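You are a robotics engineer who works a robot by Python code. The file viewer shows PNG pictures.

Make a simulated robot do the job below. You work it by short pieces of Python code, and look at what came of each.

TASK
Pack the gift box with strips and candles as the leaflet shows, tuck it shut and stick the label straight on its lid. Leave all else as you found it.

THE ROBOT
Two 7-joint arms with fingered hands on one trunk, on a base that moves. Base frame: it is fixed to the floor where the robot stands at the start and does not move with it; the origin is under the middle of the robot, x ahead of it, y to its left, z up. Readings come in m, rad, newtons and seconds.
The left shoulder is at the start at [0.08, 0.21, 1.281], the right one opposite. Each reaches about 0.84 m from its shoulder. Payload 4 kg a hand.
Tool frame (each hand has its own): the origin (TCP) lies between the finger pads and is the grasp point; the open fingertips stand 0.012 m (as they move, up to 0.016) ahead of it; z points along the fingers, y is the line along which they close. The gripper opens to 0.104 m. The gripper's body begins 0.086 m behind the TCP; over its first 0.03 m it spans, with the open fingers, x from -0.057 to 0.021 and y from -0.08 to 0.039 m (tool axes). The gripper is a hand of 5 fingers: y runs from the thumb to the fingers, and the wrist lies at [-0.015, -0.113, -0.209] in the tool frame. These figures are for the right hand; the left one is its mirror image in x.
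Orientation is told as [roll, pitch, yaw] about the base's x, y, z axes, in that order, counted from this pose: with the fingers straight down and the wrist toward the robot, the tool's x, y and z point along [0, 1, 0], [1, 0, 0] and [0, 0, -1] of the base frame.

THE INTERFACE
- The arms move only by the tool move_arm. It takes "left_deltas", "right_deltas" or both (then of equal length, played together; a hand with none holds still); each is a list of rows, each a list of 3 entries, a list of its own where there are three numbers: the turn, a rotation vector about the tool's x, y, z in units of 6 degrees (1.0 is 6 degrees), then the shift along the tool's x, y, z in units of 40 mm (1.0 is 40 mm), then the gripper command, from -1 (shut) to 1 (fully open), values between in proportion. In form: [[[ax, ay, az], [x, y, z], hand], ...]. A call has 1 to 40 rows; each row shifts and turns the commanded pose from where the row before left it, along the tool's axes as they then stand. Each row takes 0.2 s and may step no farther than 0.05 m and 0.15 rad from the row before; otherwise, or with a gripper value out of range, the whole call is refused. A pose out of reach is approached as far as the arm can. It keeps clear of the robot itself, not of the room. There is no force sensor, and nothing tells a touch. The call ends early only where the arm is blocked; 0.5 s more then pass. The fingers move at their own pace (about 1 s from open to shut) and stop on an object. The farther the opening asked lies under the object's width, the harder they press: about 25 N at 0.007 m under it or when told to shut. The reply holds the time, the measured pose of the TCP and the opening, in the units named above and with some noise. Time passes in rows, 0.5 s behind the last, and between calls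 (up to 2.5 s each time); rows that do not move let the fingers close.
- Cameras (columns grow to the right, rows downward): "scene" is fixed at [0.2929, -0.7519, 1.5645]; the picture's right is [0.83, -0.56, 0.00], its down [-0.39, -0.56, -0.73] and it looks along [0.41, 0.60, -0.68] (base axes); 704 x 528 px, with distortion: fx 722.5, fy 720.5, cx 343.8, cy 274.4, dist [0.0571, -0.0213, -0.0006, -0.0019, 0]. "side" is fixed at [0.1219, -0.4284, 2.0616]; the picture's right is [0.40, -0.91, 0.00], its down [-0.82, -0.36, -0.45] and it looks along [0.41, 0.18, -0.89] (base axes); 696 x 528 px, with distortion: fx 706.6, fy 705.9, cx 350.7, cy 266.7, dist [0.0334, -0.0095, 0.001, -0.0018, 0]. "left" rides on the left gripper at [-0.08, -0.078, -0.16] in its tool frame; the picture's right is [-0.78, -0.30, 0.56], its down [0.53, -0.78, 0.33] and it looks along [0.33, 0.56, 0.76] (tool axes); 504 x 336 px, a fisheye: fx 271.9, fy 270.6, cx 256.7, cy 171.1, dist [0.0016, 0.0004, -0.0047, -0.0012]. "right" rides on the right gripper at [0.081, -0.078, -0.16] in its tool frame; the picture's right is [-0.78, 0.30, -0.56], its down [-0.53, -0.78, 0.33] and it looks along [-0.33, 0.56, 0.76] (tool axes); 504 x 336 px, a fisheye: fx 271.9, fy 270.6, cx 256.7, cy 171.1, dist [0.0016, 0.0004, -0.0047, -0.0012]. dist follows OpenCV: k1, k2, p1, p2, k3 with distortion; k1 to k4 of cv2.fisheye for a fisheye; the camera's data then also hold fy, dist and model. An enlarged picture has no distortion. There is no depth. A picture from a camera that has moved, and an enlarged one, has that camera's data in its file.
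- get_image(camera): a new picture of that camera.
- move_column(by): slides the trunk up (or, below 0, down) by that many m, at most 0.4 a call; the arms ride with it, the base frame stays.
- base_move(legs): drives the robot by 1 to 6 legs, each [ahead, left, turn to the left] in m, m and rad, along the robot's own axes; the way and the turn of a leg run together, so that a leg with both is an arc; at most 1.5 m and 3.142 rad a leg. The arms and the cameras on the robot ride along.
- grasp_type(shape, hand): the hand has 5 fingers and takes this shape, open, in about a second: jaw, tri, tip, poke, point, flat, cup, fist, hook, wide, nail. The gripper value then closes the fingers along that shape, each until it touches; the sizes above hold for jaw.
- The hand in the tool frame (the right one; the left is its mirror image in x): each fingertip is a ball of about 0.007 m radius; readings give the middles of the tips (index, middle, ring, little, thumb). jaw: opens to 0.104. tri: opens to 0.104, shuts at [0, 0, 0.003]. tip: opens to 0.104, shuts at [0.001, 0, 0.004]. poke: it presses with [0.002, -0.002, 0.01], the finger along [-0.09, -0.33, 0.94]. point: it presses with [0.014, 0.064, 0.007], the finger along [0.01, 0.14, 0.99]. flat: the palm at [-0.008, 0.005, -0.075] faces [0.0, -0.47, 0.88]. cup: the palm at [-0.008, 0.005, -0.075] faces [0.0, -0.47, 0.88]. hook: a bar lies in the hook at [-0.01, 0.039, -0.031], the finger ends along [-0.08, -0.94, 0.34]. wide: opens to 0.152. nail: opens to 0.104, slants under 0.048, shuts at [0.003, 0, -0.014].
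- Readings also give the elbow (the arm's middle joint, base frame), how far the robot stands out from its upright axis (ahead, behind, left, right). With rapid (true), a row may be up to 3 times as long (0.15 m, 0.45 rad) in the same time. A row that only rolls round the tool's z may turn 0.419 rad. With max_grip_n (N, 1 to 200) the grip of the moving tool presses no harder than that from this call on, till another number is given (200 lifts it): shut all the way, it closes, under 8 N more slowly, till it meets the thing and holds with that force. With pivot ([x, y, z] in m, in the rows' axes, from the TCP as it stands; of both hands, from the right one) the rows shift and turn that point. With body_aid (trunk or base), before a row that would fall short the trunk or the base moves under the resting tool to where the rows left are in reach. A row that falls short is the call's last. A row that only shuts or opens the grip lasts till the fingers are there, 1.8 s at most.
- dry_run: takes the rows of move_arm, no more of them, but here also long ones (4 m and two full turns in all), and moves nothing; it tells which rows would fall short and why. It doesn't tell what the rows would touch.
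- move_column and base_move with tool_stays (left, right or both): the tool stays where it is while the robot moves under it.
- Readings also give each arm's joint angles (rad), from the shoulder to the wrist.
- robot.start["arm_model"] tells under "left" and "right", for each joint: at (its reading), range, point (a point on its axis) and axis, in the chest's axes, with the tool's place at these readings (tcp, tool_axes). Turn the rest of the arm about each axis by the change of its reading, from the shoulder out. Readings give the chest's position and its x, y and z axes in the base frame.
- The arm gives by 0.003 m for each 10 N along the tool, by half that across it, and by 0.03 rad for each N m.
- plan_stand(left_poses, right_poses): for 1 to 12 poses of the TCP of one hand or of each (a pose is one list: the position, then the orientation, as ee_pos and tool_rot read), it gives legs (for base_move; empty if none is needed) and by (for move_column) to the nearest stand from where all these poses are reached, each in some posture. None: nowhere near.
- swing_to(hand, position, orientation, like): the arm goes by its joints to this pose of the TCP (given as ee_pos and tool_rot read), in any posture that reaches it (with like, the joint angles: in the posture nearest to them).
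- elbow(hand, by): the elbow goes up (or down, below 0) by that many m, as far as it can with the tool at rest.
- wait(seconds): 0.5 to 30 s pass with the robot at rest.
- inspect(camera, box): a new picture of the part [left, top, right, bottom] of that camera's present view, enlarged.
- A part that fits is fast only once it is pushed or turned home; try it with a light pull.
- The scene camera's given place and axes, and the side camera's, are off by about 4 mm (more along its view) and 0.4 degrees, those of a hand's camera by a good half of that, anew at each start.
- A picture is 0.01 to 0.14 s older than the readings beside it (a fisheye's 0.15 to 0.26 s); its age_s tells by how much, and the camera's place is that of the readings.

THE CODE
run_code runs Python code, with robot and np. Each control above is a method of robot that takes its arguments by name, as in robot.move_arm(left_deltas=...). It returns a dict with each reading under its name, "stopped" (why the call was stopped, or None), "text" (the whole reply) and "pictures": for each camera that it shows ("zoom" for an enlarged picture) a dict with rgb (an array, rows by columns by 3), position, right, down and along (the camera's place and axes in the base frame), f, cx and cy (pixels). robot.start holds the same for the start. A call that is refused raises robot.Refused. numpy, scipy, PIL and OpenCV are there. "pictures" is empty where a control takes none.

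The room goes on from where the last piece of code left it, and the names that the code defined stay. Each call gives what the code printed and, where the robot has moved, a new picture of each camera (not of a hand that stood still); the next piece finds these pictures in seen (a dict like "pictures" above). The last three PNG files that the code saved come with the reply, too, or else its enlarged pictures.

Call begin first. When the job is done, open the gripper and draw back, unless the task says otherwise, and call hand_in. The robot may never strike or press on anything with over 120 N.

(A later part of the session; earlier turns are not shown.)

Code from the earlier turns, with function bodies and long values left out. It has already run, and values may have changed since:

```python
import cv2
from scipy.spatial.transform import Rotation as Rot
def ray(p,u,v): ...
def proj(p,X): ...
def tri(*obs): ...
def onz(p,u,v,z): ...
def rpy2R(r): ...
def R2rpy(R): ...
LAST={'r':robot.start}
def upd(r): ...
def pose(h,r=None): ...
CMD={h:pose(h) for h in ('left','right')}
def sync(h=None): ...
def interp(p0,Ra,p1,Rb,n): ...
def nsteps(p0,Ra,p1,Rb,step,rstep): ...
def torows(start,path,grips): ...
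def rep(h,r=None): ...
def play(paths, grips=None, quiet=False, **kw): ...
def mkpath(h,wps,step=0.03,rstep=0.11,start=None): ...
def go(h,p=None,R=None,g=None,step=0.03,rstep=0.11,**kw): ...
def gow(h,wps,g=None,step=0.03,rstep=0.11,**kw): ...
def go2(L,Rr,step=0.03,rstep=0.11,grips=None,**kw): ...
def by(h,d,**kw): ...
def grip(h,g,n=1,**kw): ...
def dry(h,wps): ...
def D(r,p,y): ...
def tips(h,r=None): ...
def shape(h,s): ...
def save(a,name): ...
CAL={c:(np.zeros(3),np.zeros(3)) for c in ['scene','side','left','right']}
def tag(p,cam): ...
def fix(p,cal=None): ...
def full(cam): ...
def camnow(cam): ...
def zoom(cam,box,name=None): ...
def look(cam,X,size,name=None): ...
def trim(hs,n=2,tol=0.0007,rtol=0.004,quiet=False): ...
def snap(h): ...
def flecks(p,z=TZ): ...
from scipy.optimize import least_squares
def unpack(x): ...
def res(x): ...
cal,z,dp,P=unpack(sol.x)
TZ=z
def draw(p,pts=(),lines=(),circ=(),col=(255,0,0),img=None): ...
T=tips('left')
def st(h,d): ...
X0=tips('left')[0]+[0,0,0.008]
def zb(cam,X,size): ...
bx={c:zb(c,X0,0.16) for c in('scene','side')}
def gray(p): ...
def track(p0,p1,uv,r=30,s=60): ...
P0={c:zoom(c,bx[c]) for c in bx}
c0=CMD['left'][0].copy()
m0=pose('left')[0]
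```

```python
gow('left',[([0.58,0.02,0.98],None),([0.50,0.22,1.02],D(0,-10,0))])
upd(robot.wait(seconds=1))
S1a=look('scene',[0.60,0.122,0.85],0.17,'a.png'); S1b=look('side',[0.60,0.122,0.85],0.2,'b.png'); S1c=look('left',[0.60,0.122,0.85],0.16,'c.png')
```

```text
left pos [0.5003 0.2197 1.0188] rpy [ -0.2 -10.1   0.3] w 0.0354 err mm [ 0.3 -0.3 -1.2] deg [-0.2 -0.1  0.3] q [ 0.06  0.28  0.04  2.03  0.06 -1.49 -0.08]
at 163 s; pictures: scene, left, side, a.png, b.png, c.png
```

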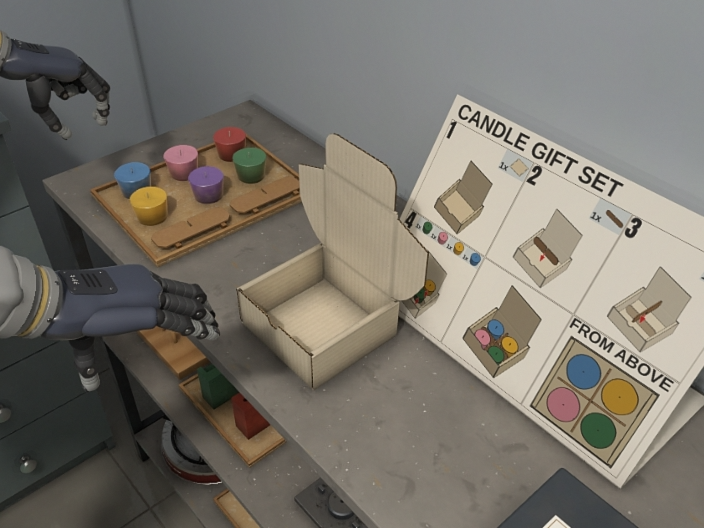

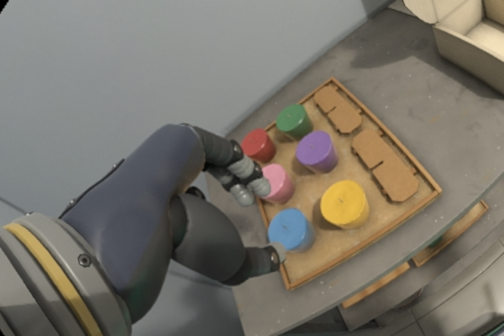

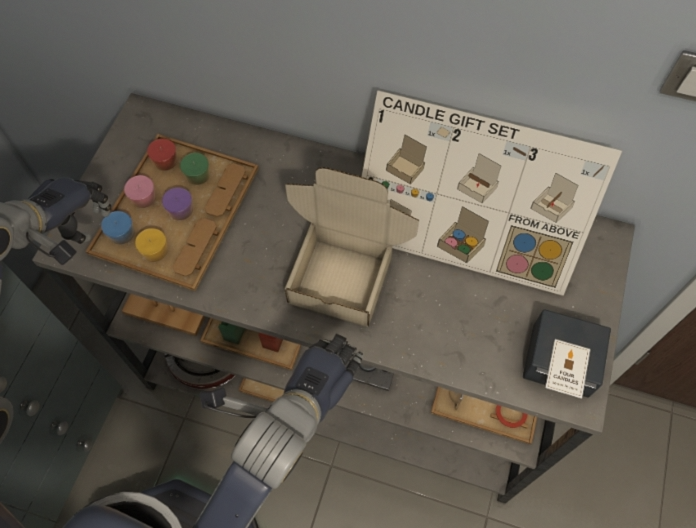

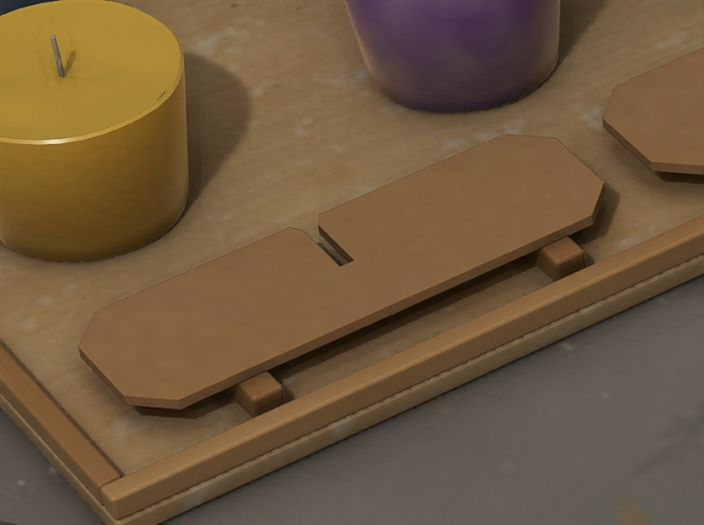

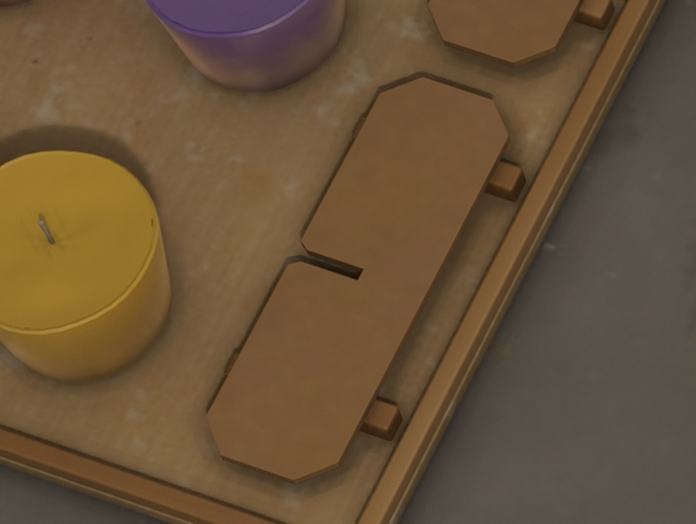

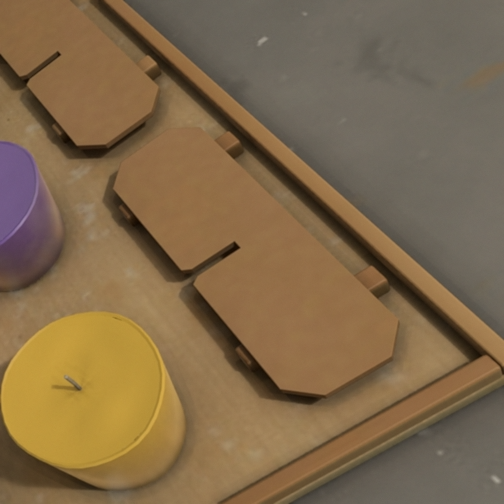

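```python
pts=[((96,311),(208,412),(280,391)),((79,347),(222,456),(325,395)),((122,396),(295,479),(393,355)),((181,401),(337,462),(399,320)),((592,217),(508,138),(198,127)),((604,183),(493,99),(163,130)),((555,138),(423,77),(123,160)),((503,134),(381,92),(114,188)),((341,267),(359,279),(240,248)),((355,261),(364,268),(235,241))]
Q=[]
for a,b,c in pts:
    X,e=tri((S1a,*a),(S1b,*b),(S1c,*c)); Q.append(X); print(X,e,tri((S1a,*a),(S1b,*b))[0])
Q=np.array(Q); c1=Q[:8].mean(0); ax=(Q[4]-Q[3])+(Q[7]-Q[0]); ax[2]=0; ax/=np.linalg.norm(ax); ay=np.cross([0,0,1],ax)
print(c1,np.rad2deg(np.arctan2(ax[1],ax[0]))); print(np.c_[(Q-c1)@ax,(Q-c1)@ay]*1000)
for n,(u,v) in dict(a=(319,214),b=(330,209),c=(303,231),d=(290,226)).items():
    X=onz(S1a,u,v,c1[2]); print(n,(X-c1)@ax*1000,(X-c1)@ay*1000)
print('thick',tri((S1a,181,401),(S1b,337,462))[0], 'edge px', proj(S1a,[Q[3],Q[3]-[0,0,0.003]]))
print('wick base',tri((S1a,61,76),(S1b,52,243),(S1c,80,389)),'top',tri((S1a,53,35),(S1b,41,215),(S1c,66,377)))
print('spacer',tri((S1a,251,401),(S1b,392,428)), 'tray corner',tri((S1a,112,505),(S1c,493,366)))
Bsc=look('scene',[0.65,-0.17,0.88],0.24,'a.png'); Bsi=look('side',[0.65,-0.17,0.88],0.28,'b.png'); Br=look('right',[0.65,-0.17,0.88],0.22,'c.png')
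```

```text
[0.5411 0.1311 0.8554] [0.0004, 0.0011, 0.001] [0.541  0.1298 0.8572]
[0.5322 0.1208 0.8557] [0.0005, 0.0006, 0.0003] [0.5317 0.1195 0.8572]
[0.5335 0.0985 0.8565] [0.0003, 0.0005, 0.0002] [0.5332 0.0977 0.8575]
[0.5435 0.0907 0.8554] [0.0005, 0.0002, 0.0004] [0.5437 0.0909 0.8554]
[0.6526 0.0985 0.8553] [0.0001, 0.0009, 0.0008] [0.6519 0.0977 0.856 ]
[0.6618 0.1091 0.8548] [0.0004, 0.0008, 0.0008] [0.6608 0.1076 0.8562]
[0.6587 0.1289 0.857 ] [0.0001, 0.0, 0.0001] [0.6587 0.1288 0.8571]
[0.6495 0.1379 0.8563] [0.0003, 0.0004, 0.0003] [0.6492 0.1371 0.8573]
[0.595  0.114  0.8556] [0.0003, 0.0004, 0.0003] [0.5946 0.113  0.8568]
[0.5985 0.1141 0.8558] [0.0002, 0.0002, 0.0003] [0.5984 0.1136 0.8564]
[0.5966 0.1144 0.8558] 3.829597352338183
[[-54.2297  20.3269]
 [-63.8503  10.6845]
 [-64.06   -11.7018]
 [-54.5979 -20.1095]
 [ 54.8029 -19.6145]
 [ 64.6619  -9.6858]
 [ 62.9413  10.2683]
 [ 54.3318  19.832 ]
 [ -1.6238  -0.3164]
 [  1.8791  -0.4987]]
a 4.227478151938432 20.721160607830107
b 7.22923405715821 20.80403665212948
c -1.9463472735460439 17.328976571952648
d -3.430445207706943 20.90162809843628
thick [0.5437 0.0909 0.8554] edge px [[179.0939 402.2869]
 [181.2399 412.3456]]
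wick base (array([0.56  , 0.1835, 0.883 ]), [0.0002, 0.0004, 0.0002]) top (array([0.5608, 0.1844, 0.8942]), [0.0003, 0.001, 0.0009])
spacer (array([0.5578, 0.0822, 0.8555]), [0.0006, 0.0006]) tray corner (array([0.5205, 0.0782, 0.8456]), [0.0008, 0.0008])
at 166 s; pictures: a.png, b.png, c.png
```

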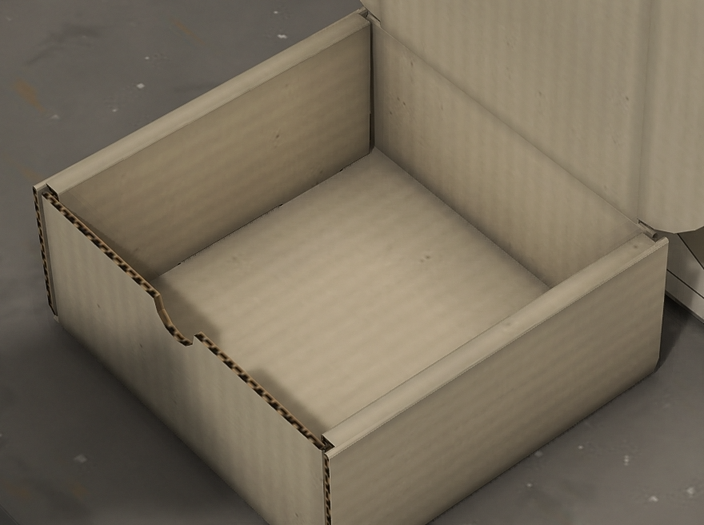

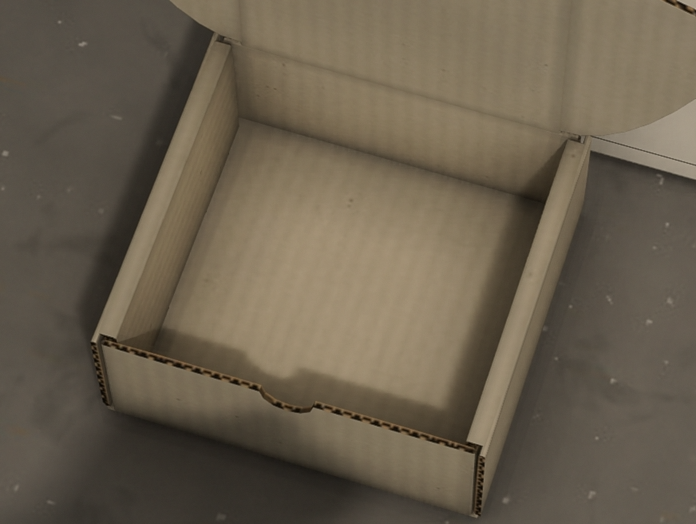

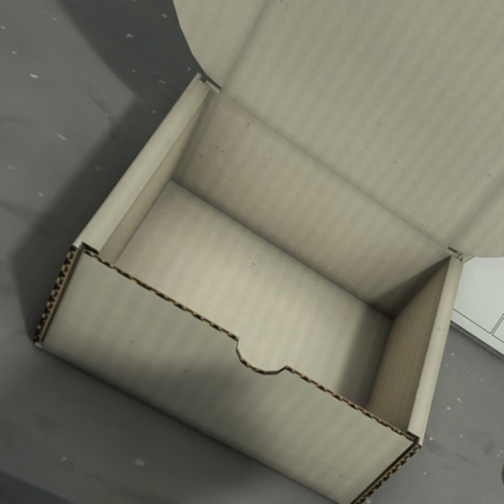

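```python
B={}
for n,a,b,c in [('FLin',(58,196),(117,339),(99,251)),('FRin',(322,436),(467,443),(407,433)),('BLin',(369,18),(232,45),(210,91)),('BRin',(642,233),(567,141),(451,257)),
   ('FLout',(33,187),(91,343),(72,247)),('FRout',(329,458),(486,458),(422,445)),('BRout',(668,239),(590,146),(463,263)),
   ('BLfloor',(374,148),(240,117),(172,179)),('notchL',(156,297),(259,390),(236,341)),('notchR',(196,340),(314,407),(286,371)),('spot',(428,258),(351,202),(253,264))]:
    X,e=tri((Bsc,*a),(Bsi,*b),(Br,*c)); B[n]=X; print(n,X,e,tri((Bsc,*a),(Bsi,*b))[0])
print('BRfloor',tri((Bsi,543,201),(Br,392,320)))
bu=(B['BLin']-B['FLin'])+(B['BRin']-B['FRin']); bu[2]=0; bu/=np.linalg.norm(bu); bv=np.cross([0,0,1],bu)
bc=(B['BLin']+B['FLin']+B['BRin']+B['FRin'])/4
print(bc,np.rad2deg(np.arctan2(bu[1],bu[0])))
for n,X in B.items(): print(n,np.round(np.array([(X-bc)@bu,(X-bc)@bv,X[2]-TZ])*1000,1))
Ta=look('scene',[0.66,0.19,0.86],0.36,'a.png'); Tb=look('side',[0.66,0.19,0.86],0.42,'b.png'); Tc=look('left',[0.66,0.17,0.86],0.3,'c.png')
```

```text
FLin [ 0.5719 -0.1073  0.9046] [0.0004, 0.0007, 0.001] [ 0.5715 -0.108   0.9049]
FRin [ 0.5876 -0.2495  0.9041] [0.0004, 0.0004, 0.0002] [ 0.5872 -0.2499  0.9051]
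BLin [ 0.7089 -0.0913  0.905 ] [0.0014, 0.0009, 0.0012] [ 0.7073 -0.0933  0.9089]
BRin [ 0.7248 -0.2337  0.904 ] [0.0004, 0.0003, 0.0001] [ 0.7247 -0.2338  0.9044]
FLout [ 0.5664 -0.0991  0.9044] [0.0003, 0.0005, 0.0003] [ 0.5661 -0.0996  0.905 ]
FRout [ 0.5848 -0.2584  0.9048] [0.0002, 0.0008, 0.0009] [ 0.5841 -0.2591  0.9056]
BRout [ 0.7282 -0.242   0.904 ] [0.0022, 0.002, 0.0007] [ 0.7261 -0.2439  0.9079]
BLfloor [ 0.7089 -0.0932  0.8445] [0.0006, 0.0005, 0.0003] [ 0.7094 -0.0925  0.8433]
notchL [ 0.5755 -0.1669  0.903 ] [0.0003, 0.0005, 0.0003] [ 0.5751 -0.1675  0.9039]
notchR [ 0.5774 -0.1899  0.9027] [0.0005, 0.0003, 0.0003] [ 0.5777 -0.1894  0.9016]
spot [ 0.6935 -0.1514  0.8419] [0.0003, 0.0008, 0.0008] [ 0.693  -0.1522  0.8426]
BRfloor (array([ 0.722 , -0.2286,  0.8476]), [0.0027, 0.0027])
[ 0.6483 -0.1705  0.9044] 6.604692424872873
FLin [-68.7  71.5  64.8]
FRin [-69.4 -71.5  64.4]
BLin [69.3 71.7 65.2]
BRin [ 68.7 -71.7  64.3]
FLout [-73.2  80.3  64.7]
FRout [-73.2 -80.   65.1]
BRout [ 71.1 -80.3  64.3]
BLfloor [69.1 69.7  4.8]
notchL [-71.9  11.9  63.3]
notchR [-72.6 -11.2  62.9]
spot [47.1 13.7  2.2]
at 169 s; pictures: a.png, b.png, c.png
```

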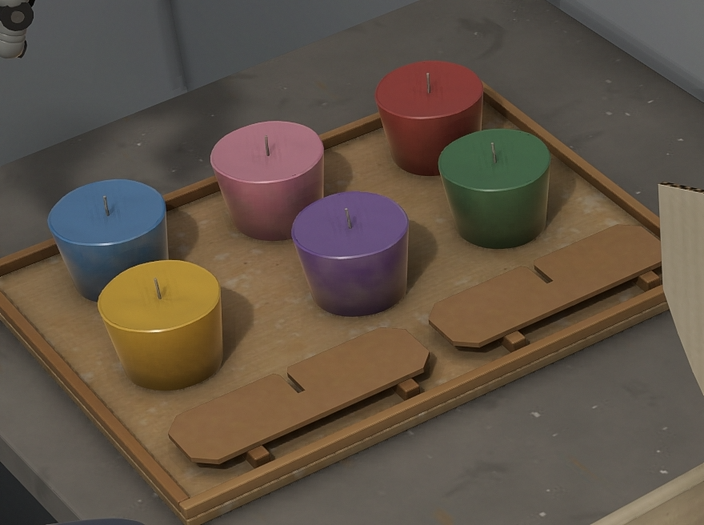

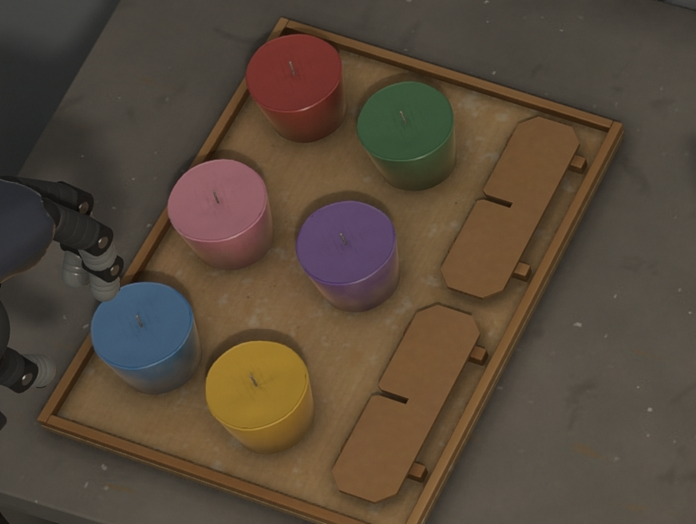

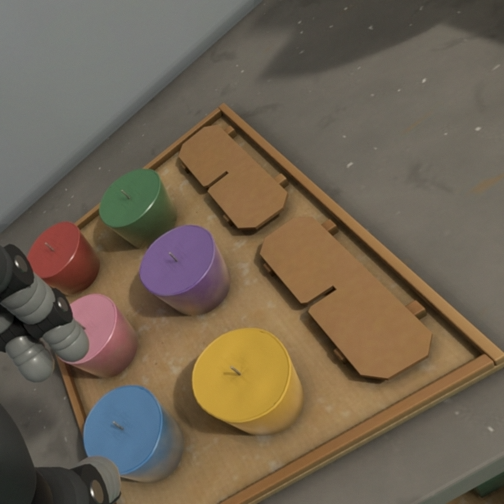

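```python
CAND={}
for n,a,b in [('yellow',(158,298),(256,386)),('blue',(108,216),(141,327)),('pink',(268,156),(218,204)),('purple',(349,228),(346,246)),('green',(494,163),(405,123)),('red',(429,95),(294,76))]:
    X,e=tri((Ta,*a),(Tb,*b)); CAND[n]=X; print(n,X,e)
def circle(c,r,n=48): t=np.linspace(0,2*np.pi,n+1); return np.array(c)+np.c_[r*np.cos(t),r*np.sin(t),0*t]
SL,SW,ST=0.128,0.040,0.0025
OUT=np.array([[-54,20],[-64,10],[-64,-10],[-54,-20],[54,-20],[64,-10],[64,10],[54,20],[4.5,20],[1.8,17],[1.8,-0.4],[-1.8,-0.4],[-1.8,17],[-4.5,20],[-54,20]])/1000
def stripline(c,R,off=0): return np.array(c)+np.c_[OUT,np.full(len(OUT),off)]@R.T
Rz=lambda d:Rot.from_euler('z',d,degrees=True).as_matrix()
c1=np.array([0.5965,0.1142,0.8562]); 
X,e=tri((Ta,549,281),(Tb,512,206)); print(X,e)
c2=X.copy(); c2[2]=0.8562
for p,n in((Ta,'a.png'),(Tb,'b.png')):
    L=[stripline(c1,Rz(3.9)),stripline(c2,Rz(3.9))]
    for X in CAND.values(): L+=[circle(X,0.028),circle([X[0],X[1],0.846],0.024)]
    save(draw(p,lines=L),n)
```

```text
yellow [0.5591 0.1823 0.8846] [0.0001, 0.0001]
blue [0.5663 0.2624 0.8825] [0.0002, 0.0002]
pink [0.6545 0.2663 0.8829] [0.0003, 0.0003]
purple [0.6593 0.1834 0.8844] [0.0003, 0.0003]
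green [0.7475 0.1958 0.883 ] [0.0002, 0.0002]
red [0.751  0.2738 0.8816] [0.0001, 0.0001]
[0.7348 0.1214 0.8589] [0.0001, 0.0001]
at 169 s; pictures: a.png, b.png
```

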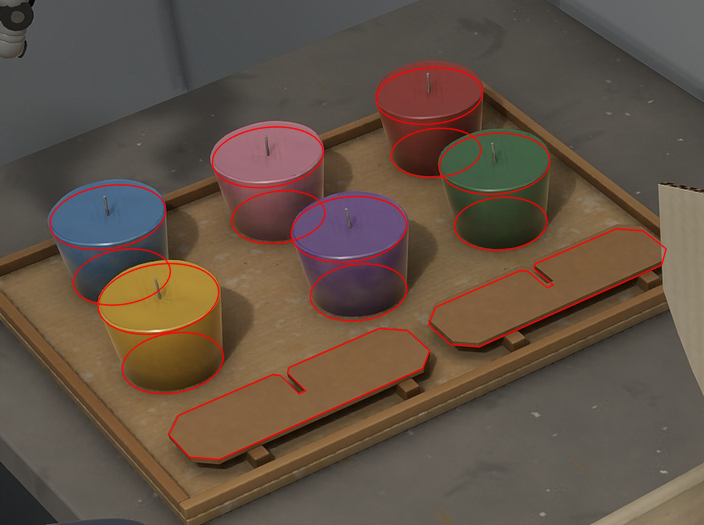

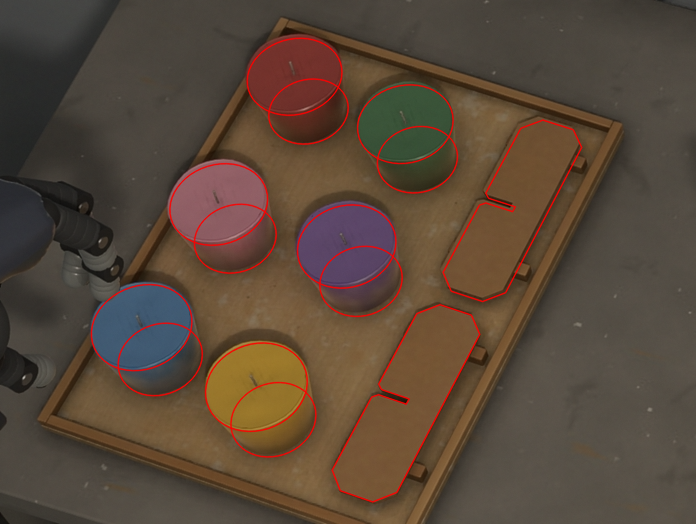

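```python
def w2g(w): return float(np.clip(w/0.104*2-1,-1,1))
def ortho(p,o,ex,ey,xr,yr,s=4000,grid=0.01):
    xs=np.arange(xr[0],xr[1],1/s); ys=np.arange(yr[0],yr[1],1/s)
    G=np.array(o)+xs[None,:,None]*np.array(ex)+ys[:,None,None]*np.array(ey)
    uv=proj(p,G.reshape(-1,3)).reshape(len(ys),len(xs),2).astype(np.float32)
    im=cv2.remap(p['rgb'],uv[...,0],uv[...,1],cv2.INTER_LINEAR)
    if grid:
        ov=im.copy()
        for x in np.arange(np.ceil(xr[0]/grid-1e-6),xr[1]/grid)*grid:
            i=int(round((x-xr[0])*s)); cv2.line(ov,(i,0),(i,len(ys)),(255,255,0) if abs(x)<1e-6 else (0,255,255),1)
            cv2.putText(im,str(int(round(x*1000))),(i+1,10),0,0.33,(255,0,0),1); cv2.putText(ov,str(int(round(x*1000))),(i+1,10),0,0.33,(255,0,0),1)
        for y in np.arange(np.ceil(yr[0]/grid-1e-6),yr[1]/grid)*grid:
            j=int(round((y-yr[0])*s)); cv2.line(ov,(0,j),(len(xs),j),(255,255,0) if abs(y)<1e-6 else (0,255,255),1)
            cv2.putText(im,str(int(round(y*1000))),(0,j-1),0,0.33,(255,0,0),1); cv2.putText(ov,str(int(round(y*1000))),(0,j-1),0,0.33,(255,0,0),1)
        im=cv2.addWeighted(im,0.72,ov,0.28,0)
    return im
def bright(im,gm=0.6): return (255*(im/255.)**gm).astype(np.uint8)
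def facing(pos,ax,sign):
    d=camnow('scene')['position']-np.array(pos); d/=np.linalg.norm(d); return d
pl=np.array([0.52,0.0,1.03]); d=facing(pl,0,0); x=-d; zt=np.array([0,0,-1.]); zt-=x*(zt@x); zt/=np.linalg.norm(zt); Rl=np.c_[x,np.cross(zt,x),zt]
print(np.rad2deg(R2rpy(Rl)))
go2((pl,Rl),([0.42,-0.33,0.95],D(0,-20,0)))
ims=[]
for w in (0.05,0.02,0.003):
    grip('left',w2g(w),quiet=True); upd(robot.wait(seconds=0.7)); p,R=pose('left')
    q=look('scene',p-R[:,2]*0.06-R[:,1]*0.02,0.30); q['rgb']=bright(q['rgb'])
    save(ortho(q,p-R[:,0]*0.009,R[:,1],R[:,2],(-0.11,0.07),(-0.15,0.02)),f'w{int(w*1000)}.png')
    print(LAST['r']['left_fingertips'])
```

```text
[-34.4825   0.     -17.0302]
left pos [0.5221 0.0021 1.0319] rpy [-34.6   0.1 -16.8] w 0.0354 err mm [2.1 2.1 1.9] deg [-0.1  0.1  0.2] q [-0.17  0.53  0.05  1.64  0.56 -1.52  0.19]
right pos [ 0.4205 -0.3303  0.9526] rpy [  0.1 -20.1  -0.1] w 0.0949 err mm [ 0.5 -0.3  2.6] deg [ 0.1 -0.1 -0.1] q [ 0.16 -0.17  0.48  2.07  0.65 -1.09 -0.65]
[[-0.008, 0.0323, 0.0041], [0.0085, 0.032, 0.0038], [0.0249, -0.0065, -0.0557], [0.0357, -0.0078, -0.0616], [-0.0006, -0.0335, 0.0034]]
[[-0.0081, 0.0169, 0.0046], [0.0092, 0.0167, 0.0036], [0.0249, -0.0065, -0.0557], [0.0357, -0.0078, -0.0616], [0.0003, -0.0178, 0.0036]]
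[[-0.0085, 0.0089, 0.0039], [0.008, 0.0082, 0.0033], [0.0249, -0.0065, -0.0557], [0.0373, -0.0076, -0.0607], [-0.0008, -0.0092, 0.0032]]
at 181 s; pictures: scene, right, left, side, w50.png, w20.png, w3.png
```

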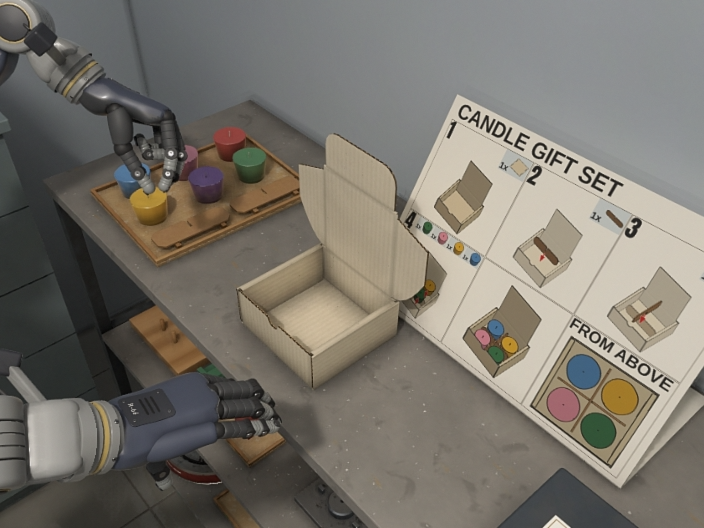

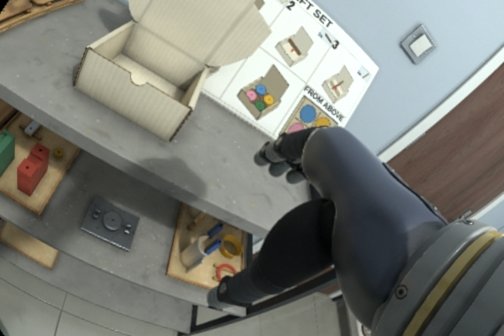

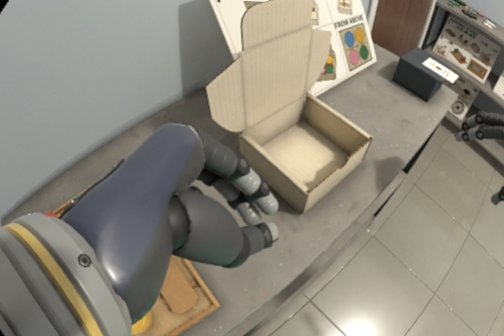

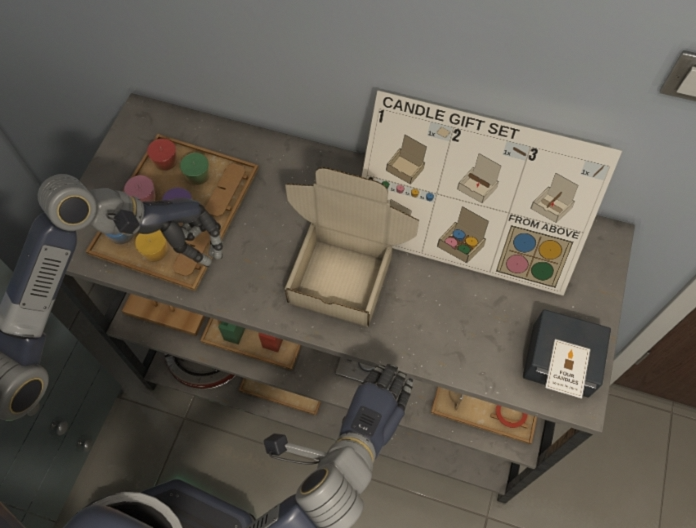

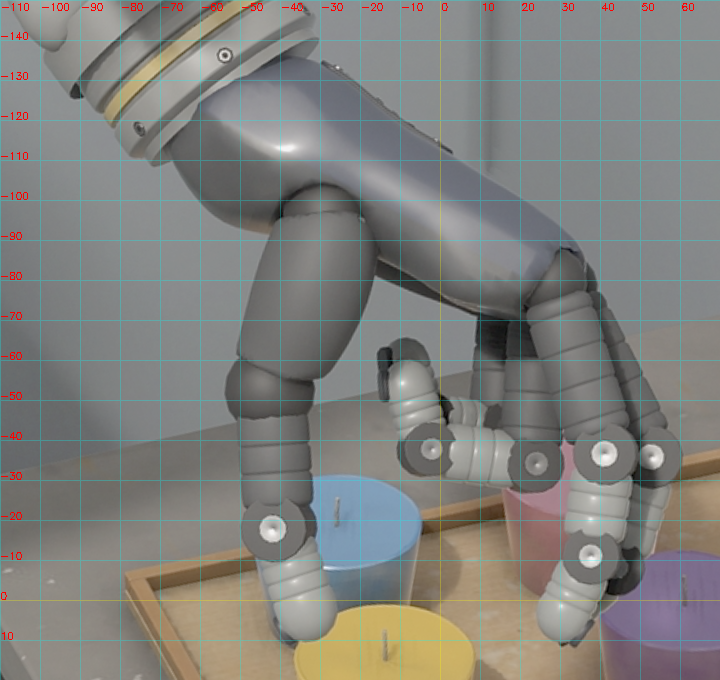

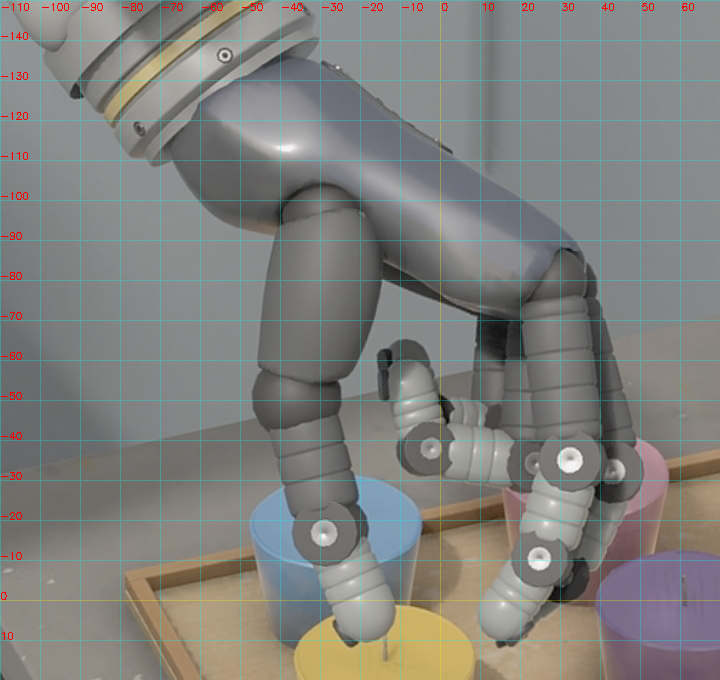

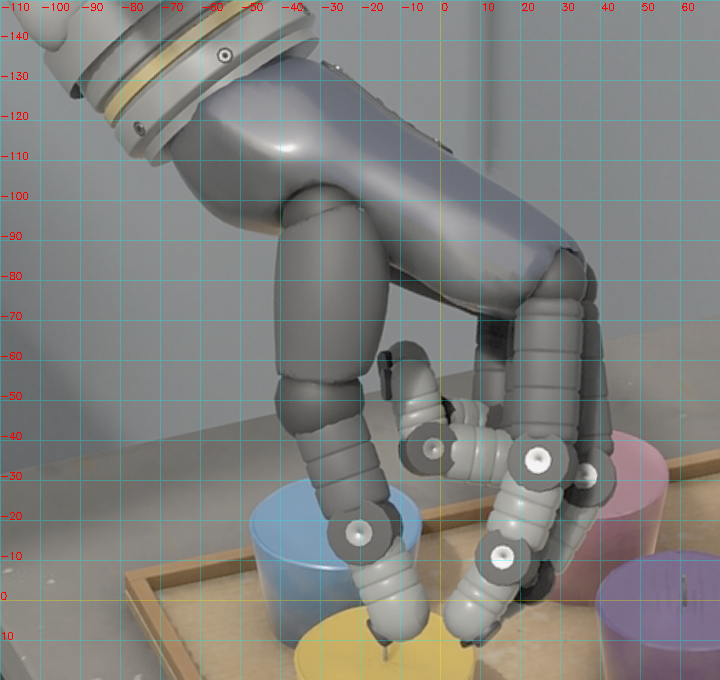

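```python
def caps(a,b,ra,rb=None,d=0.004):
    a=np.array(a,float)/1000;b=np.array(b,float)/1000;rb=ra if rb is None else rb
    n=max(2,int(np.linalg.norm(b-a)/d)+1);t=np.linspace(0,1,n)[:,None]
    return np.c_[a+(b-a)*t,(ra+(rb-ra)*t)/1000]
def lerp(w,ws,vals):
    vals=np.array(vals,float); return [np.interp(w,ws,vals[:,k]) for k in range(vals.shape[1])]
def handmodel(h,w,sh='tri'):
    w=w*1000; ws=[3,20,50,104]; P={}
    ix=8.5 if sh=='tri' else (6 if sh=='jaw' else 0)
    pip=lerp(w,ws,[(24,-35),(32,-35),(41,-37),(50,-42)]); dip=lerp(w,ws,[(15,-11),(25,-10),(37,-11),(56,-15)])
    P['index']=np.vstack([caps((10,28,-80),(ix+1,*pip),8.5,8),caps((ix+1,*pip),(ix,*dip),8,7.5),caps((ix,*dip),(ix,w/2+7,4),7.5,7)])
    if sh in('tri','jaw'):
        mx=-8.5 if sh=='tri' else -11
        pip=lerp(w,ws,[(36,-31),(43,-33),(53,-36),(62,-42)]); dip=lerp(w,ws,[(22,-5),(31,-5),(45,-7),(63,-14)])
        P['middle']=np.vstack([caps((-11,30,-80),(-10,*pip),8.5,8),caps((-10,*pip),(mx,*dip),8,7.5),caps((mx,*dip),(mx,w/2+7,4),7.5,7)])
    else:
        P['middle']=np.vstack([caps((-11,30,-80),(-10,30,-32),8.5,8),caps((-10,30,-32),(-9,2,-30),8,7.5),caps((-9,2,-30),(-9,-4,-47),7.5,7)])
    if sh=='jaw':
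        P['ring']=np.vstack([caps((-30,24,-78),(-29,pip[0]-6,-35),8.5,8),caps((-29,pip[0]-6,-35),(-28,w/2+8,0),8,7)])
        P['little']=np.vstack([caps((-48,15,-80),(-46,pip[0]-16,-45),8,7.5),caps((-46,pip[0]-16,-45),(-43,w/2+8,-14),7.5,7)])
    else:
        P['ring']=np.vstack([caps((-30,24,-78),(-28,24,-34),8.5,8),caps((-28,24,-34),(-26,-2,-38),8,7.5),caps((-26,-2,-38),(-25,-7,-56),7.5,7)])
        P['little']=np.vstack([caps((-48,15,-80),(-44,14,-45),8,7.5),caps((-44,14,-45),(-39,-3,-46),7.5),caps((-39,-3,-46),(-36,-8,-62),7)])
    mcp=lerp(w,ws,[(-30,-49),(-36,-50),(-43,-52),(-50,-56)]); ip=lerp(w,ws,[(-20,-17),(-29,-17),(-42,-18),(-59,-21)])
    P['thumb']=np.vstack([caps((8,-29,-92),(5,*mcp),14,12),caps((5,*mcp),(2,*ip),11,9.5),caps((2,*ip),(0,-w/2-8,3),9.5,8)])
    P['palm']=np.vstack([caps((x,24,-83),(x*0.7-5,-48,-116),12,19,0.008) for x in(8,-10,-28,-45)])
    P['wrist']=np.vstack([caps((-15,-65,-138),(-15,-100,-190),36,38,0.01),caps((-30,-113,-209),(0,-113,-209),47,47,0.01)])
    P['cam']=np.vstack([caps((81,-78,-160),(85,-85,-170),20),caps((81,-85,-170),(15,-85,-165),7)])
    if h=='left':
        for k in P: P[k][:,0]*=-1
    return P
def handpts(h,p,R,w,sh='tri',parts=None):
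    M=handmodel(h,w,sh); return {k:np.c_[v[:,:3]@R.T+p,v[:,3]] for k,v in M.items() if parts is None or k in parts}
from scipy.spatial.distance import cdist
def hh(A,Bm):
    best=(9,)
    for k,a in A.items():
        for l,b in Bm.items():
            d=(cdist(a[:,:3],b[:,:3])-a[:,3:]-b[:,3]).min()
            if d<best[0]: best=(round(float(d),4),k,l)
    return best
Rx=lambda d:Rot.from_euler('x',d,degrees=True).as_matrix(); Ry=lambda d:Rot.from_euler('y',d,degrees=True).as_matrix()
# strip frame: x long, y toward slot, z up.  giver left (thumb at slot edge), taker right from the solid edge
Gl=D(0,0,-90); Tr=D(0,-90,90)
print(Gl,Tr)
for ag,at in [(40,0),(40,-10),(32,-15),(20,-25),(20,-35),(-40,0),(-40,10),(-40,20)]:
    out=[]
    for lean in (-30,-15,0,15,30):
        A=handpts('left',np.array([ag/1000,0,0.0035]),Gl,0.04)
        T=Rz(lean)@Tr
        out.append((lean,)+min(hh(A,handpts('right',np.array([at/1000,-0.009,0])-T[:,2]*0.0035,T,w)) for w in (0.003,0.02)))
    print(ag,at,out)
AM=robot.start['arm_model']
def fk(h,q,allp=False):
    m=AM[h]; R=np.eye(3); t=np.zeros(3); pts=[]
    for i in range(7):
        a=np.array(m['axis'][i]); a=a/np.linalg.norm(a); c=np.array(m['point'][i]); pts.append(R@c+t)
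        Ri=Rot.from_rotvec(a*(q[i]-m['at'][i])).as_matrix(); t=t+R@(c-Ri@c); R=R@Ri
    p=R@np.array(m['tcp'])+t; Q=R@np.array(m['tool_axes']).T
    return (p,Q,np.array(pts)) if allp else (p,Q)
def chest(): r=LAST['r']; return np.array(r['chest position']),np.array(r['chest axes']).T
cp,cR=chest()
for h in('left','right'):
    p,Q=fk(h,LAST['r'][h+'_joint angles']); print(cp+cR@p-pose(h)[0],Rot.from_matrix(cR@Q@pose(h)[1].T).as_rotvec())
```

```text
[[ 1.  0.  0.]
 [ 0. -1.  0.]
 [ 0.  0. -1.]] [[-1.  0.  0.]
 [ 0.  0.  1.]
 [ 0.  1. -0.]]
40 0 [(-30, 0.015, 'index', 'middle'), (-15, 0.0062, 'index', 'ring'), (0, -0.004, 'index', 'ring'), (15, -0.0091, 'index', 'ring'), (30, -0.0133, 'index', 'middle')]
40 -10 [(-30, 0.0236, 'index', 'middle'), (-15, 0.0135, 'index', 'ring'), (0, 0.0015, 'index', 'ring'), (15, -0.0105, 'middle', 'little'), (30, -0.0129, 'middle', 'little')]
32 -15 [(-30, 0.0209, 'index', 'middle'), (-15, 0.0112, 'index', 'ring'), (0, -0.0006, 'index', 'ring'), (15, -0.0122, 'middle', 'little'), (30, -0.013, 'middle', 'ring')]
20 -25 [(-30, 0.0192, 'index', 'middle'), (-15, 0.0096, 'index', 'ring'), (0, -0.0018, 'index', 'ring'), (15, -0.0121, 'index', 'ring'), (30, -0.014, 'middle', 'ring')]
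20 -35 [(-30, 0.0282, 'index', 'middle'), (-15, 0.0177, 'index', 'ring'), (0, 0.0056, 'index', 'ring'), (15, -0.006, 'middle', 'little'), (30, -0.014, 'index', 'ring')]
-40 0 [(-30, -0.0138, 'middle', 'index'), (-15, -0.0061, 'middle', 'index'), (0, -0.0035, 'ring', 'index'), (15, -0.001, 'ring', 'index'), (30, 0.0014, 'ring', 'index')]
-40 10 [(-30, -0.0095, 'middle', 'index'), (-15, -0.0023, 'ring', 'index'), (0, 0.0021, 'ring', 'index'), (15, 0.0058, 'ring', 'index'), (30, 0.0091, 'ring', 'index')]
-40 20 [(-30, -0.0022, 'ring', 'index'), (-15, 0.0047, 'ring', 'index'), (0, 0.0105, 'ring', 'index'), (15, 0.013, 'little', 'index'), (30, 0.0151, 'little', 'index')]
[-0.0043 -0.0007 -0.0002] [-0.0002 -0.0026 -0.0005]
[-0.0024 -0.0012 -0.0002] [-0.0002 -0.0013 -0.002 ]
at 181 s; pictures: none, as the robot has not moved
```

```python
go('left',[0.52,0.10,1.03],D(0,-10,0),quiet=True)
go('left',[0.55,0.16,0.95],D(0,-20,0)); upd(robot.wait(seconds=1))
Ra=look('scene',[0.575,0.09,0.852],0.16,'a.png'); Rc=look('left',[0.585,0.095,0.852],0.12,'c.png')
go('left',[0.50,0.22,1.02],D(0,-10,0)); upd(robot.wait(seconds=0.5))
Rb=look('side',[0.575,0.09,0.852],0.2,'b.png')
```

```text
left pos [0.5496 0.1629 0.9481] rpy [ -0.2 -19.5   0.2] w 0.0027 err mm [-0.4  2.9 -1.9] deg [-0.2  0.5  0.1] q [-0.04  0.13 -0.08  1.8  -0.11 -0.95  0.14]
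left pos [0.4989 0.2221 1.0198] rpy [-0.1 -9.8  0.2] w 0.0027 err mm [-1.1  2.1 -0.2] deg [-0.1  0.2  0.2] q [ 0.08  0.28  0.01  2.04  0.07 -1.51 -0.07]
at 190 s; pictures: scene, left, side, a.png, c.png, b.png
```

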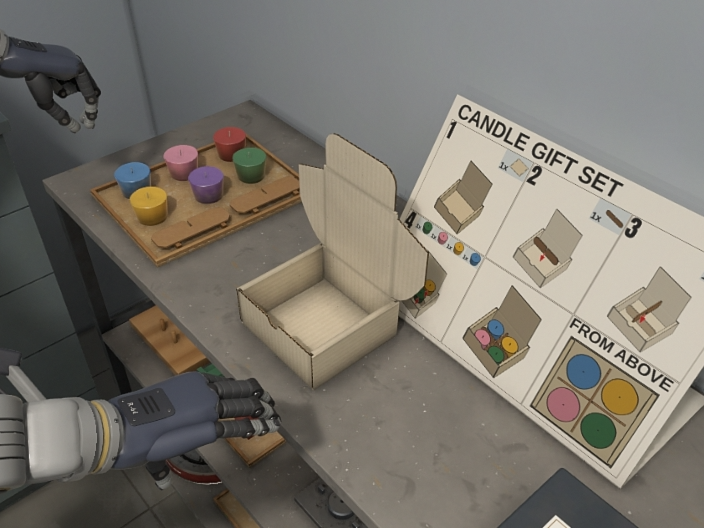

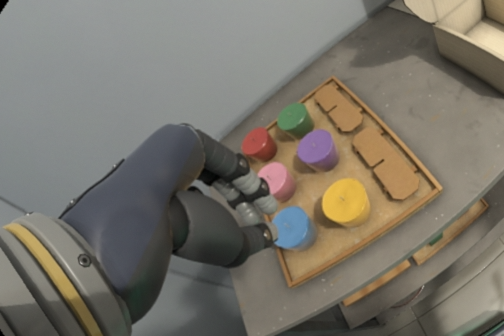

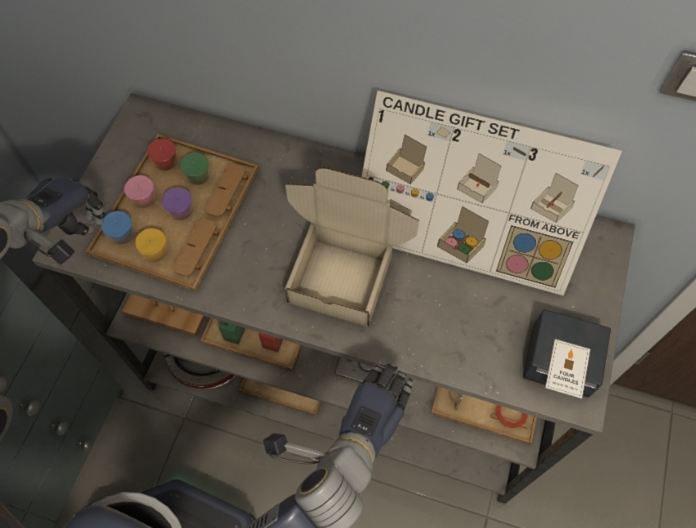

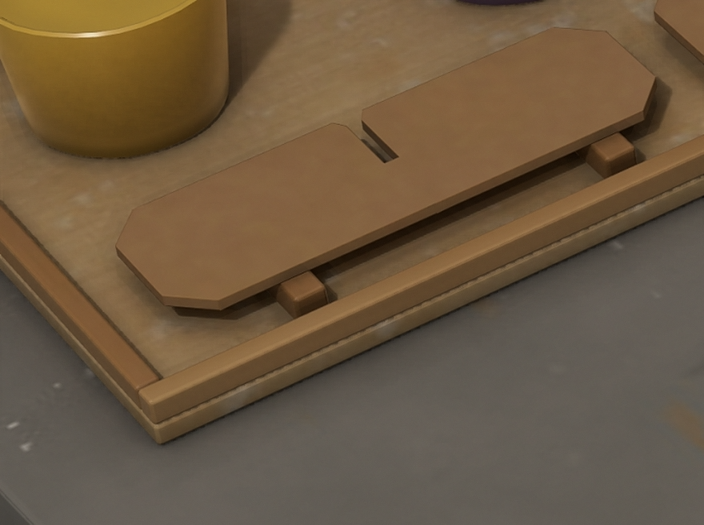

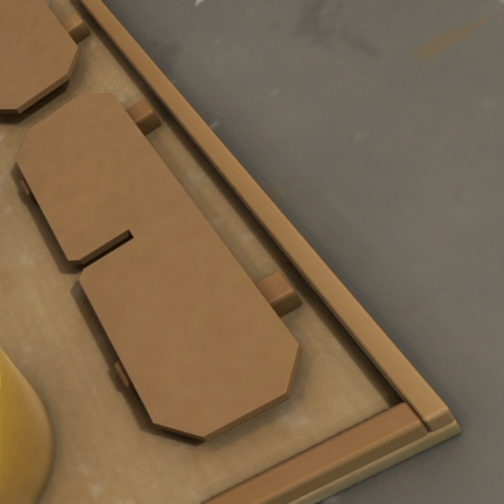

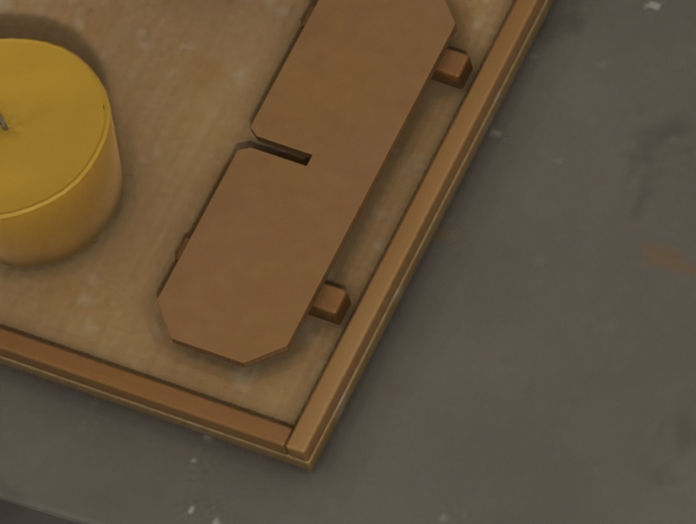

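```python
def sf(X): return np.round(Rz(3.9).T@(X-c1)*1000,1), round(X[2],4)
for n,a,b,c in [('rim in top',(139,390),(287,448),(424,420)),('rim out top',(155,403),(303,454),(446,408)),('tray bot',(162,442),(314,469),(459,433)),('spacer near top',(299,297),(335,312),(295,288)),('spacer far top',(323,286),(346,290),(279,272)),('strip',(218,301),(289,345),(301,346)),('slot',(385,163),(307,166),(133,236))]:
    X,e=tri((Ra,*a),(Rb,*b),(Rc,*c)); print(n,sf(X),e,sf(tri((Ra,*a),(Rb,*b))[0]))
print(onz(Rc,390,407,0.846), sf(onz(Rc,390,407,0.846)), sf(onz(Rc,403,402,0.852)))
def P6(p,R): return list(map(float,p))+list(map(float,R2rpy(R)))
r=robot.plan_stand(right_poses=[P6([0.60,0.114,0.86],D(0,0,93.9)),P6([0.66,-0.17,0.875],D(0,0,96.6)@Ry(0))],left_poses=[P6([0.72,0.122,0.86],D(0,0,-86.1)),P6([0.648,-0.19,0.875],D(0,0,6.6))])
print(r['text'])
```

```text
rim in top (array([-80.7, -31.1,  -5. ]), np.float64(0.8512)) [0.0005, 0.001, 0.0006] (array([-81.6, -32.9,  -2.9]), np.float64(0.8533))
rim out top (array([-80.1, -36.1,  -5.8]), np.float64(0.8504)) [0.0008, 0.0011, 0.0004] (array([-80.7, -37.1,  -4.6]), np.float64(0.8516))
tray bot (array([-80.1, -35.9, -17.6]), np.float64(0.8386)) [0.0008, 0.001, 0.0008] (array([-80.9, -38.1, -14.7]), np.float64(0.8415))
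spacer near top (array([-39.2, -26.6,  -3.2]), np.float64(0.853)) [0.0006, 0.0005, 0.0002] (array([-39.5, -27.2,  -2.4]), np.float64(0.8538))
spacer far top (array([-32.4, -26. ,  -3.8]), np.float64(0.8524)) [0.0004, 0.0006, 0.0004] (array([-32.9, -27.2,  -2.3]), np.float64(0.8539))
strip (array([-54.4, -19.5,  -1. ]), np.float64(0.8552)) [0.0004, 0.0008, 0.0005] (array([-55.1, -21.2,   1. ]), np.float64(0.8572))
slot (array([-1.4,  0.2, -0.3]), np.float64(0.8559)) [0.0001, 0.0008, 0.0008] (array([-2.2, -1.1,  0.8]), np.float64(0.857))
[0.5261 0.0825 0.846 ] (array([-72.4, -26.9, -10.2]), np.float64(0.846)) (array([-75.5, -29.5,  -4.2]), np.float64(0.852))
legs: [[0.15, -0.075, 0.0]]
by: -0.2
at 192 s; pictures: scene, side
```

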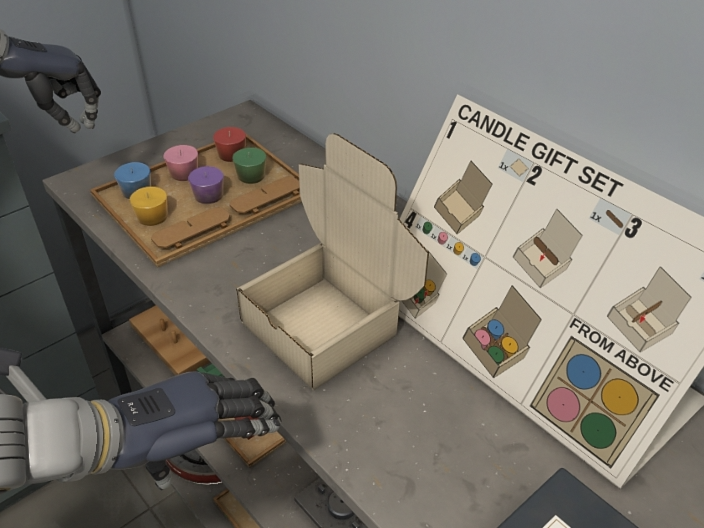

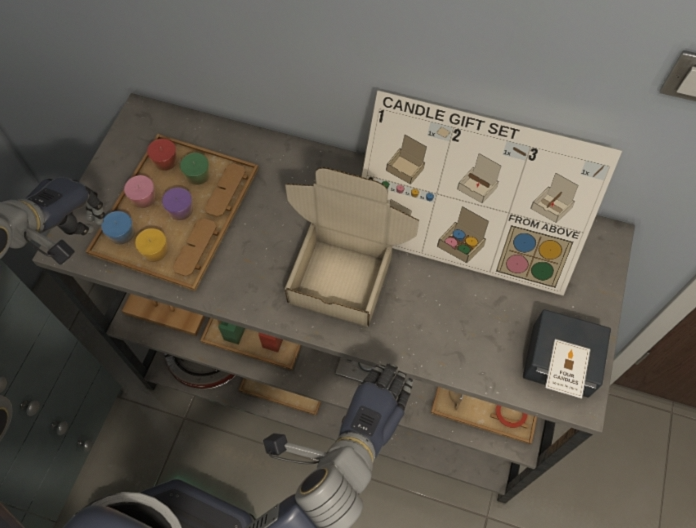

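```python
pr=tag(robot.start['pictures']['right'],'right'); pl_=tag(robot.start['pictures']['left'],'left')
for z_ in (0.1,0.2,0.3):
    print(z_,[onz(pr,*uv,z_) for uv in [(18,228),(70,262),(91,313)]],[onz(pl_,*uv,z_) for uv in [(401,322),(468,279)]])
sd=camnow('side')
print('table',[onz(sd,*uv,TZ) for uv in [(33,261),(300,345),(603,430),(634,225),(133,93)]])
print('shelf',[onz(sd,*uv,0.3) for uv in [(150,386),(500,500)]])
LIM={h:np.array(AM[h]['range']) for h in AM}
def ik(h,p,R,q0,cp,cR=np.eye(3),wq=0.02,qref=None):
    pc=cR.T@(np.array(p)-cp); Rc_=cR.T@R; lo,hi=LIM[h].T
    qref=np.array([0,0.3,0,1.6,0,-1.0,0]) if qref is None else qref
    def f(q):
        a,Bq=fk(h,q); return np.r_[(a-pc)*10,Rot.from_matrix(Bq@Rc_.T).as_rotvec()*2,wq*(q-qref)*[1,1,1,.5,.7,.5,.5]]
    s=least_squares(f,np.clip(q0,lo+1e-3,hi-1e-3),bounds=(lo,hi),max_nfev=60)
    e=np.linalg.norm(s.fun[:6]); return s.x,e,np.min(np.minimum(s.x-lo,hi-s.x))
qn=np.array([0,0.3,0,1.6,0,-1.0,0])
tests=[('left',[0.608,0.118,0.86],D(0,0,-86.1)),('left',[0.72,0.126,0.86],D(0,0,-86.1)),('left',[0.65,-0.19,0.875],D(0,0,6.6)),('left',[0.674,-0.167,0.875],Rz(6.6)@Ry(-15)@D(0,0,-90))]
for base in ([0.13,-0.02,1.283],[0.13,-0.12,1.283],[0.13,-0.12,1.38],[0.15,0.0,1.38]):
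    print(base)
    for h,p,R in tests:
        q,e,m=ik(h,p,R,qn,np.array(base)); print('  ',np.round(q,2),round(e,3),round(m,2),'elbow',fk(h,q,True)[2][3]+base)
```

```text
0.1 [array([0.2344, 0.153 , 0.1   ]), array([ 0.2403, -0.0935,  0.1   ]), array([ 0.1026, -0.2466,  0.1   ])] [array([0.2024, 0.1489, 0.1   ]), array([ 0.2201, -0.1247,  0.1   ])]
0.2 [array([0.2368, 0.123 , 0.2   ]), array([ 0.2422, -0.1011,  0.2   ]), array([ 0.1169, -0.2404,  0.2   ])] [array([0.2158, 0.1348, 0.2   ]), array([ 0.2318, -0.1119,  0.2   ])]
0.3 [array([0.2392, 0.0931, 0.3   ]), array([ 0.2441, -0.1088,  0.3   ]), array([ 0.1312, -0.2343,  0.3   ])] [array([0.2293, 0.1206, 0.3   ]), array([ 0.2435, -0.0991,  0.3   ])]
table [array([0.4475, 0.3881, 0.8397]), array([ 0.5019, -0.1571,  0.8397]), array([ 0.5768, -0.7035,  0.8397]), array([ 1.0031, -0.6528,  0.8397]), array([0.8822, 0.4356, 0.8397])]
shelf [array([0.413 , 0.2638, 0.3   ]), array([ 0.5127, -0.6452,  0.3   ])]
[0.13, -0.02, 1.283]
   [ 0.07  0.46  0.05  1.26  0.63 -1.72 -1.52] 0.0 0.29 elbow [0.3235 0.1969 1.0057]
   [ 0.06  0.89  0.12  0.58  0.55 -1.52 -1.68] 0.0 0.48 elbow [0.4293 0.2013 1.0799]
   [-0.74  0.81 -0.28  0.79 -0.38 -1.28  1.14] 0.0 0.73 elbow [0.3622 0.0567 1.0624]
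   [-0.47  0.73 -0.16  0.9   0.49 -1.03 -1.05] 0.0 0.86 elbow [0.3752 0.11   1.0466]
[0.13, -0.12, 1.283]
   [ 0.25  0.54  0.14  1.15  0.57 -1.85 -1.75] 0.0 0.16 elbow [0.341  0.1214 1.0153]
   [ 0.25  1.    0.16  0.39  0.49 -1.56 -1.87] 0.001 0.35 elbow [0.4437 0.1468 1.1052]
   [-0.53  0.55 -0.29  1.19 -0.36 -1.33  0.94] 0.0 0.68 elbow [0.333  0.024  1.0179]
   [-0.27  0.57 -0.14  1.14  0.55 -1.2  -1.21] 0.0 0.81 elbow [0.3498 0.0546 1.0205]
[0.13, -0.12, 1.38]
   [ 0.26  0.53  0.15  0.84  0.53 -1.58 -1.94] 0.0 0.42 elbow [0.3386 0.1222 1.1112]
   [ 0.27  1.02  0.21  0.03  0.45 -1.23 -2.06] 0.162 0.0 elbow [0.4463 0.1526 1.2077]
   [-0.56  0.52 -0.28  0.91 -0.43 -1.05  1.09] 0.0 0.87 elbow [0.3246 0.0245 1.111 ]
   [-0.3   0.55 -0.1   0.84  0.62 -0.93 -1.41] 0.0 0.8 elbow [0.3437 0.0509 1.1148]
[0.15, 0.0, 1.38]
   [ 0.03  0.36  0.04  1.06  0.64 -1.45 -1.66] 0.0 0.55 elbow [0.3162 0.2121 1.0927]
   [ 0.03  0.88  0.17  0.27  0.55 -1.25 -1.84] 0.001 0.24 elbow [0.4464 0.2142 1.1736]
   [-0.86  0.87 -0.27  0.35 -0.47 -0.99  1.4 ] 0.001 0.31 elbow [0.3735 0.0496 1.172 ]
   [-0.56  0.72 -0.11  0.58  0.55 -0.73 -1.18] 0.0 0.55 elbow [0.3839 0.1151 1.1414]
at 192 s; pictures: none, as the robot has not moved
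```

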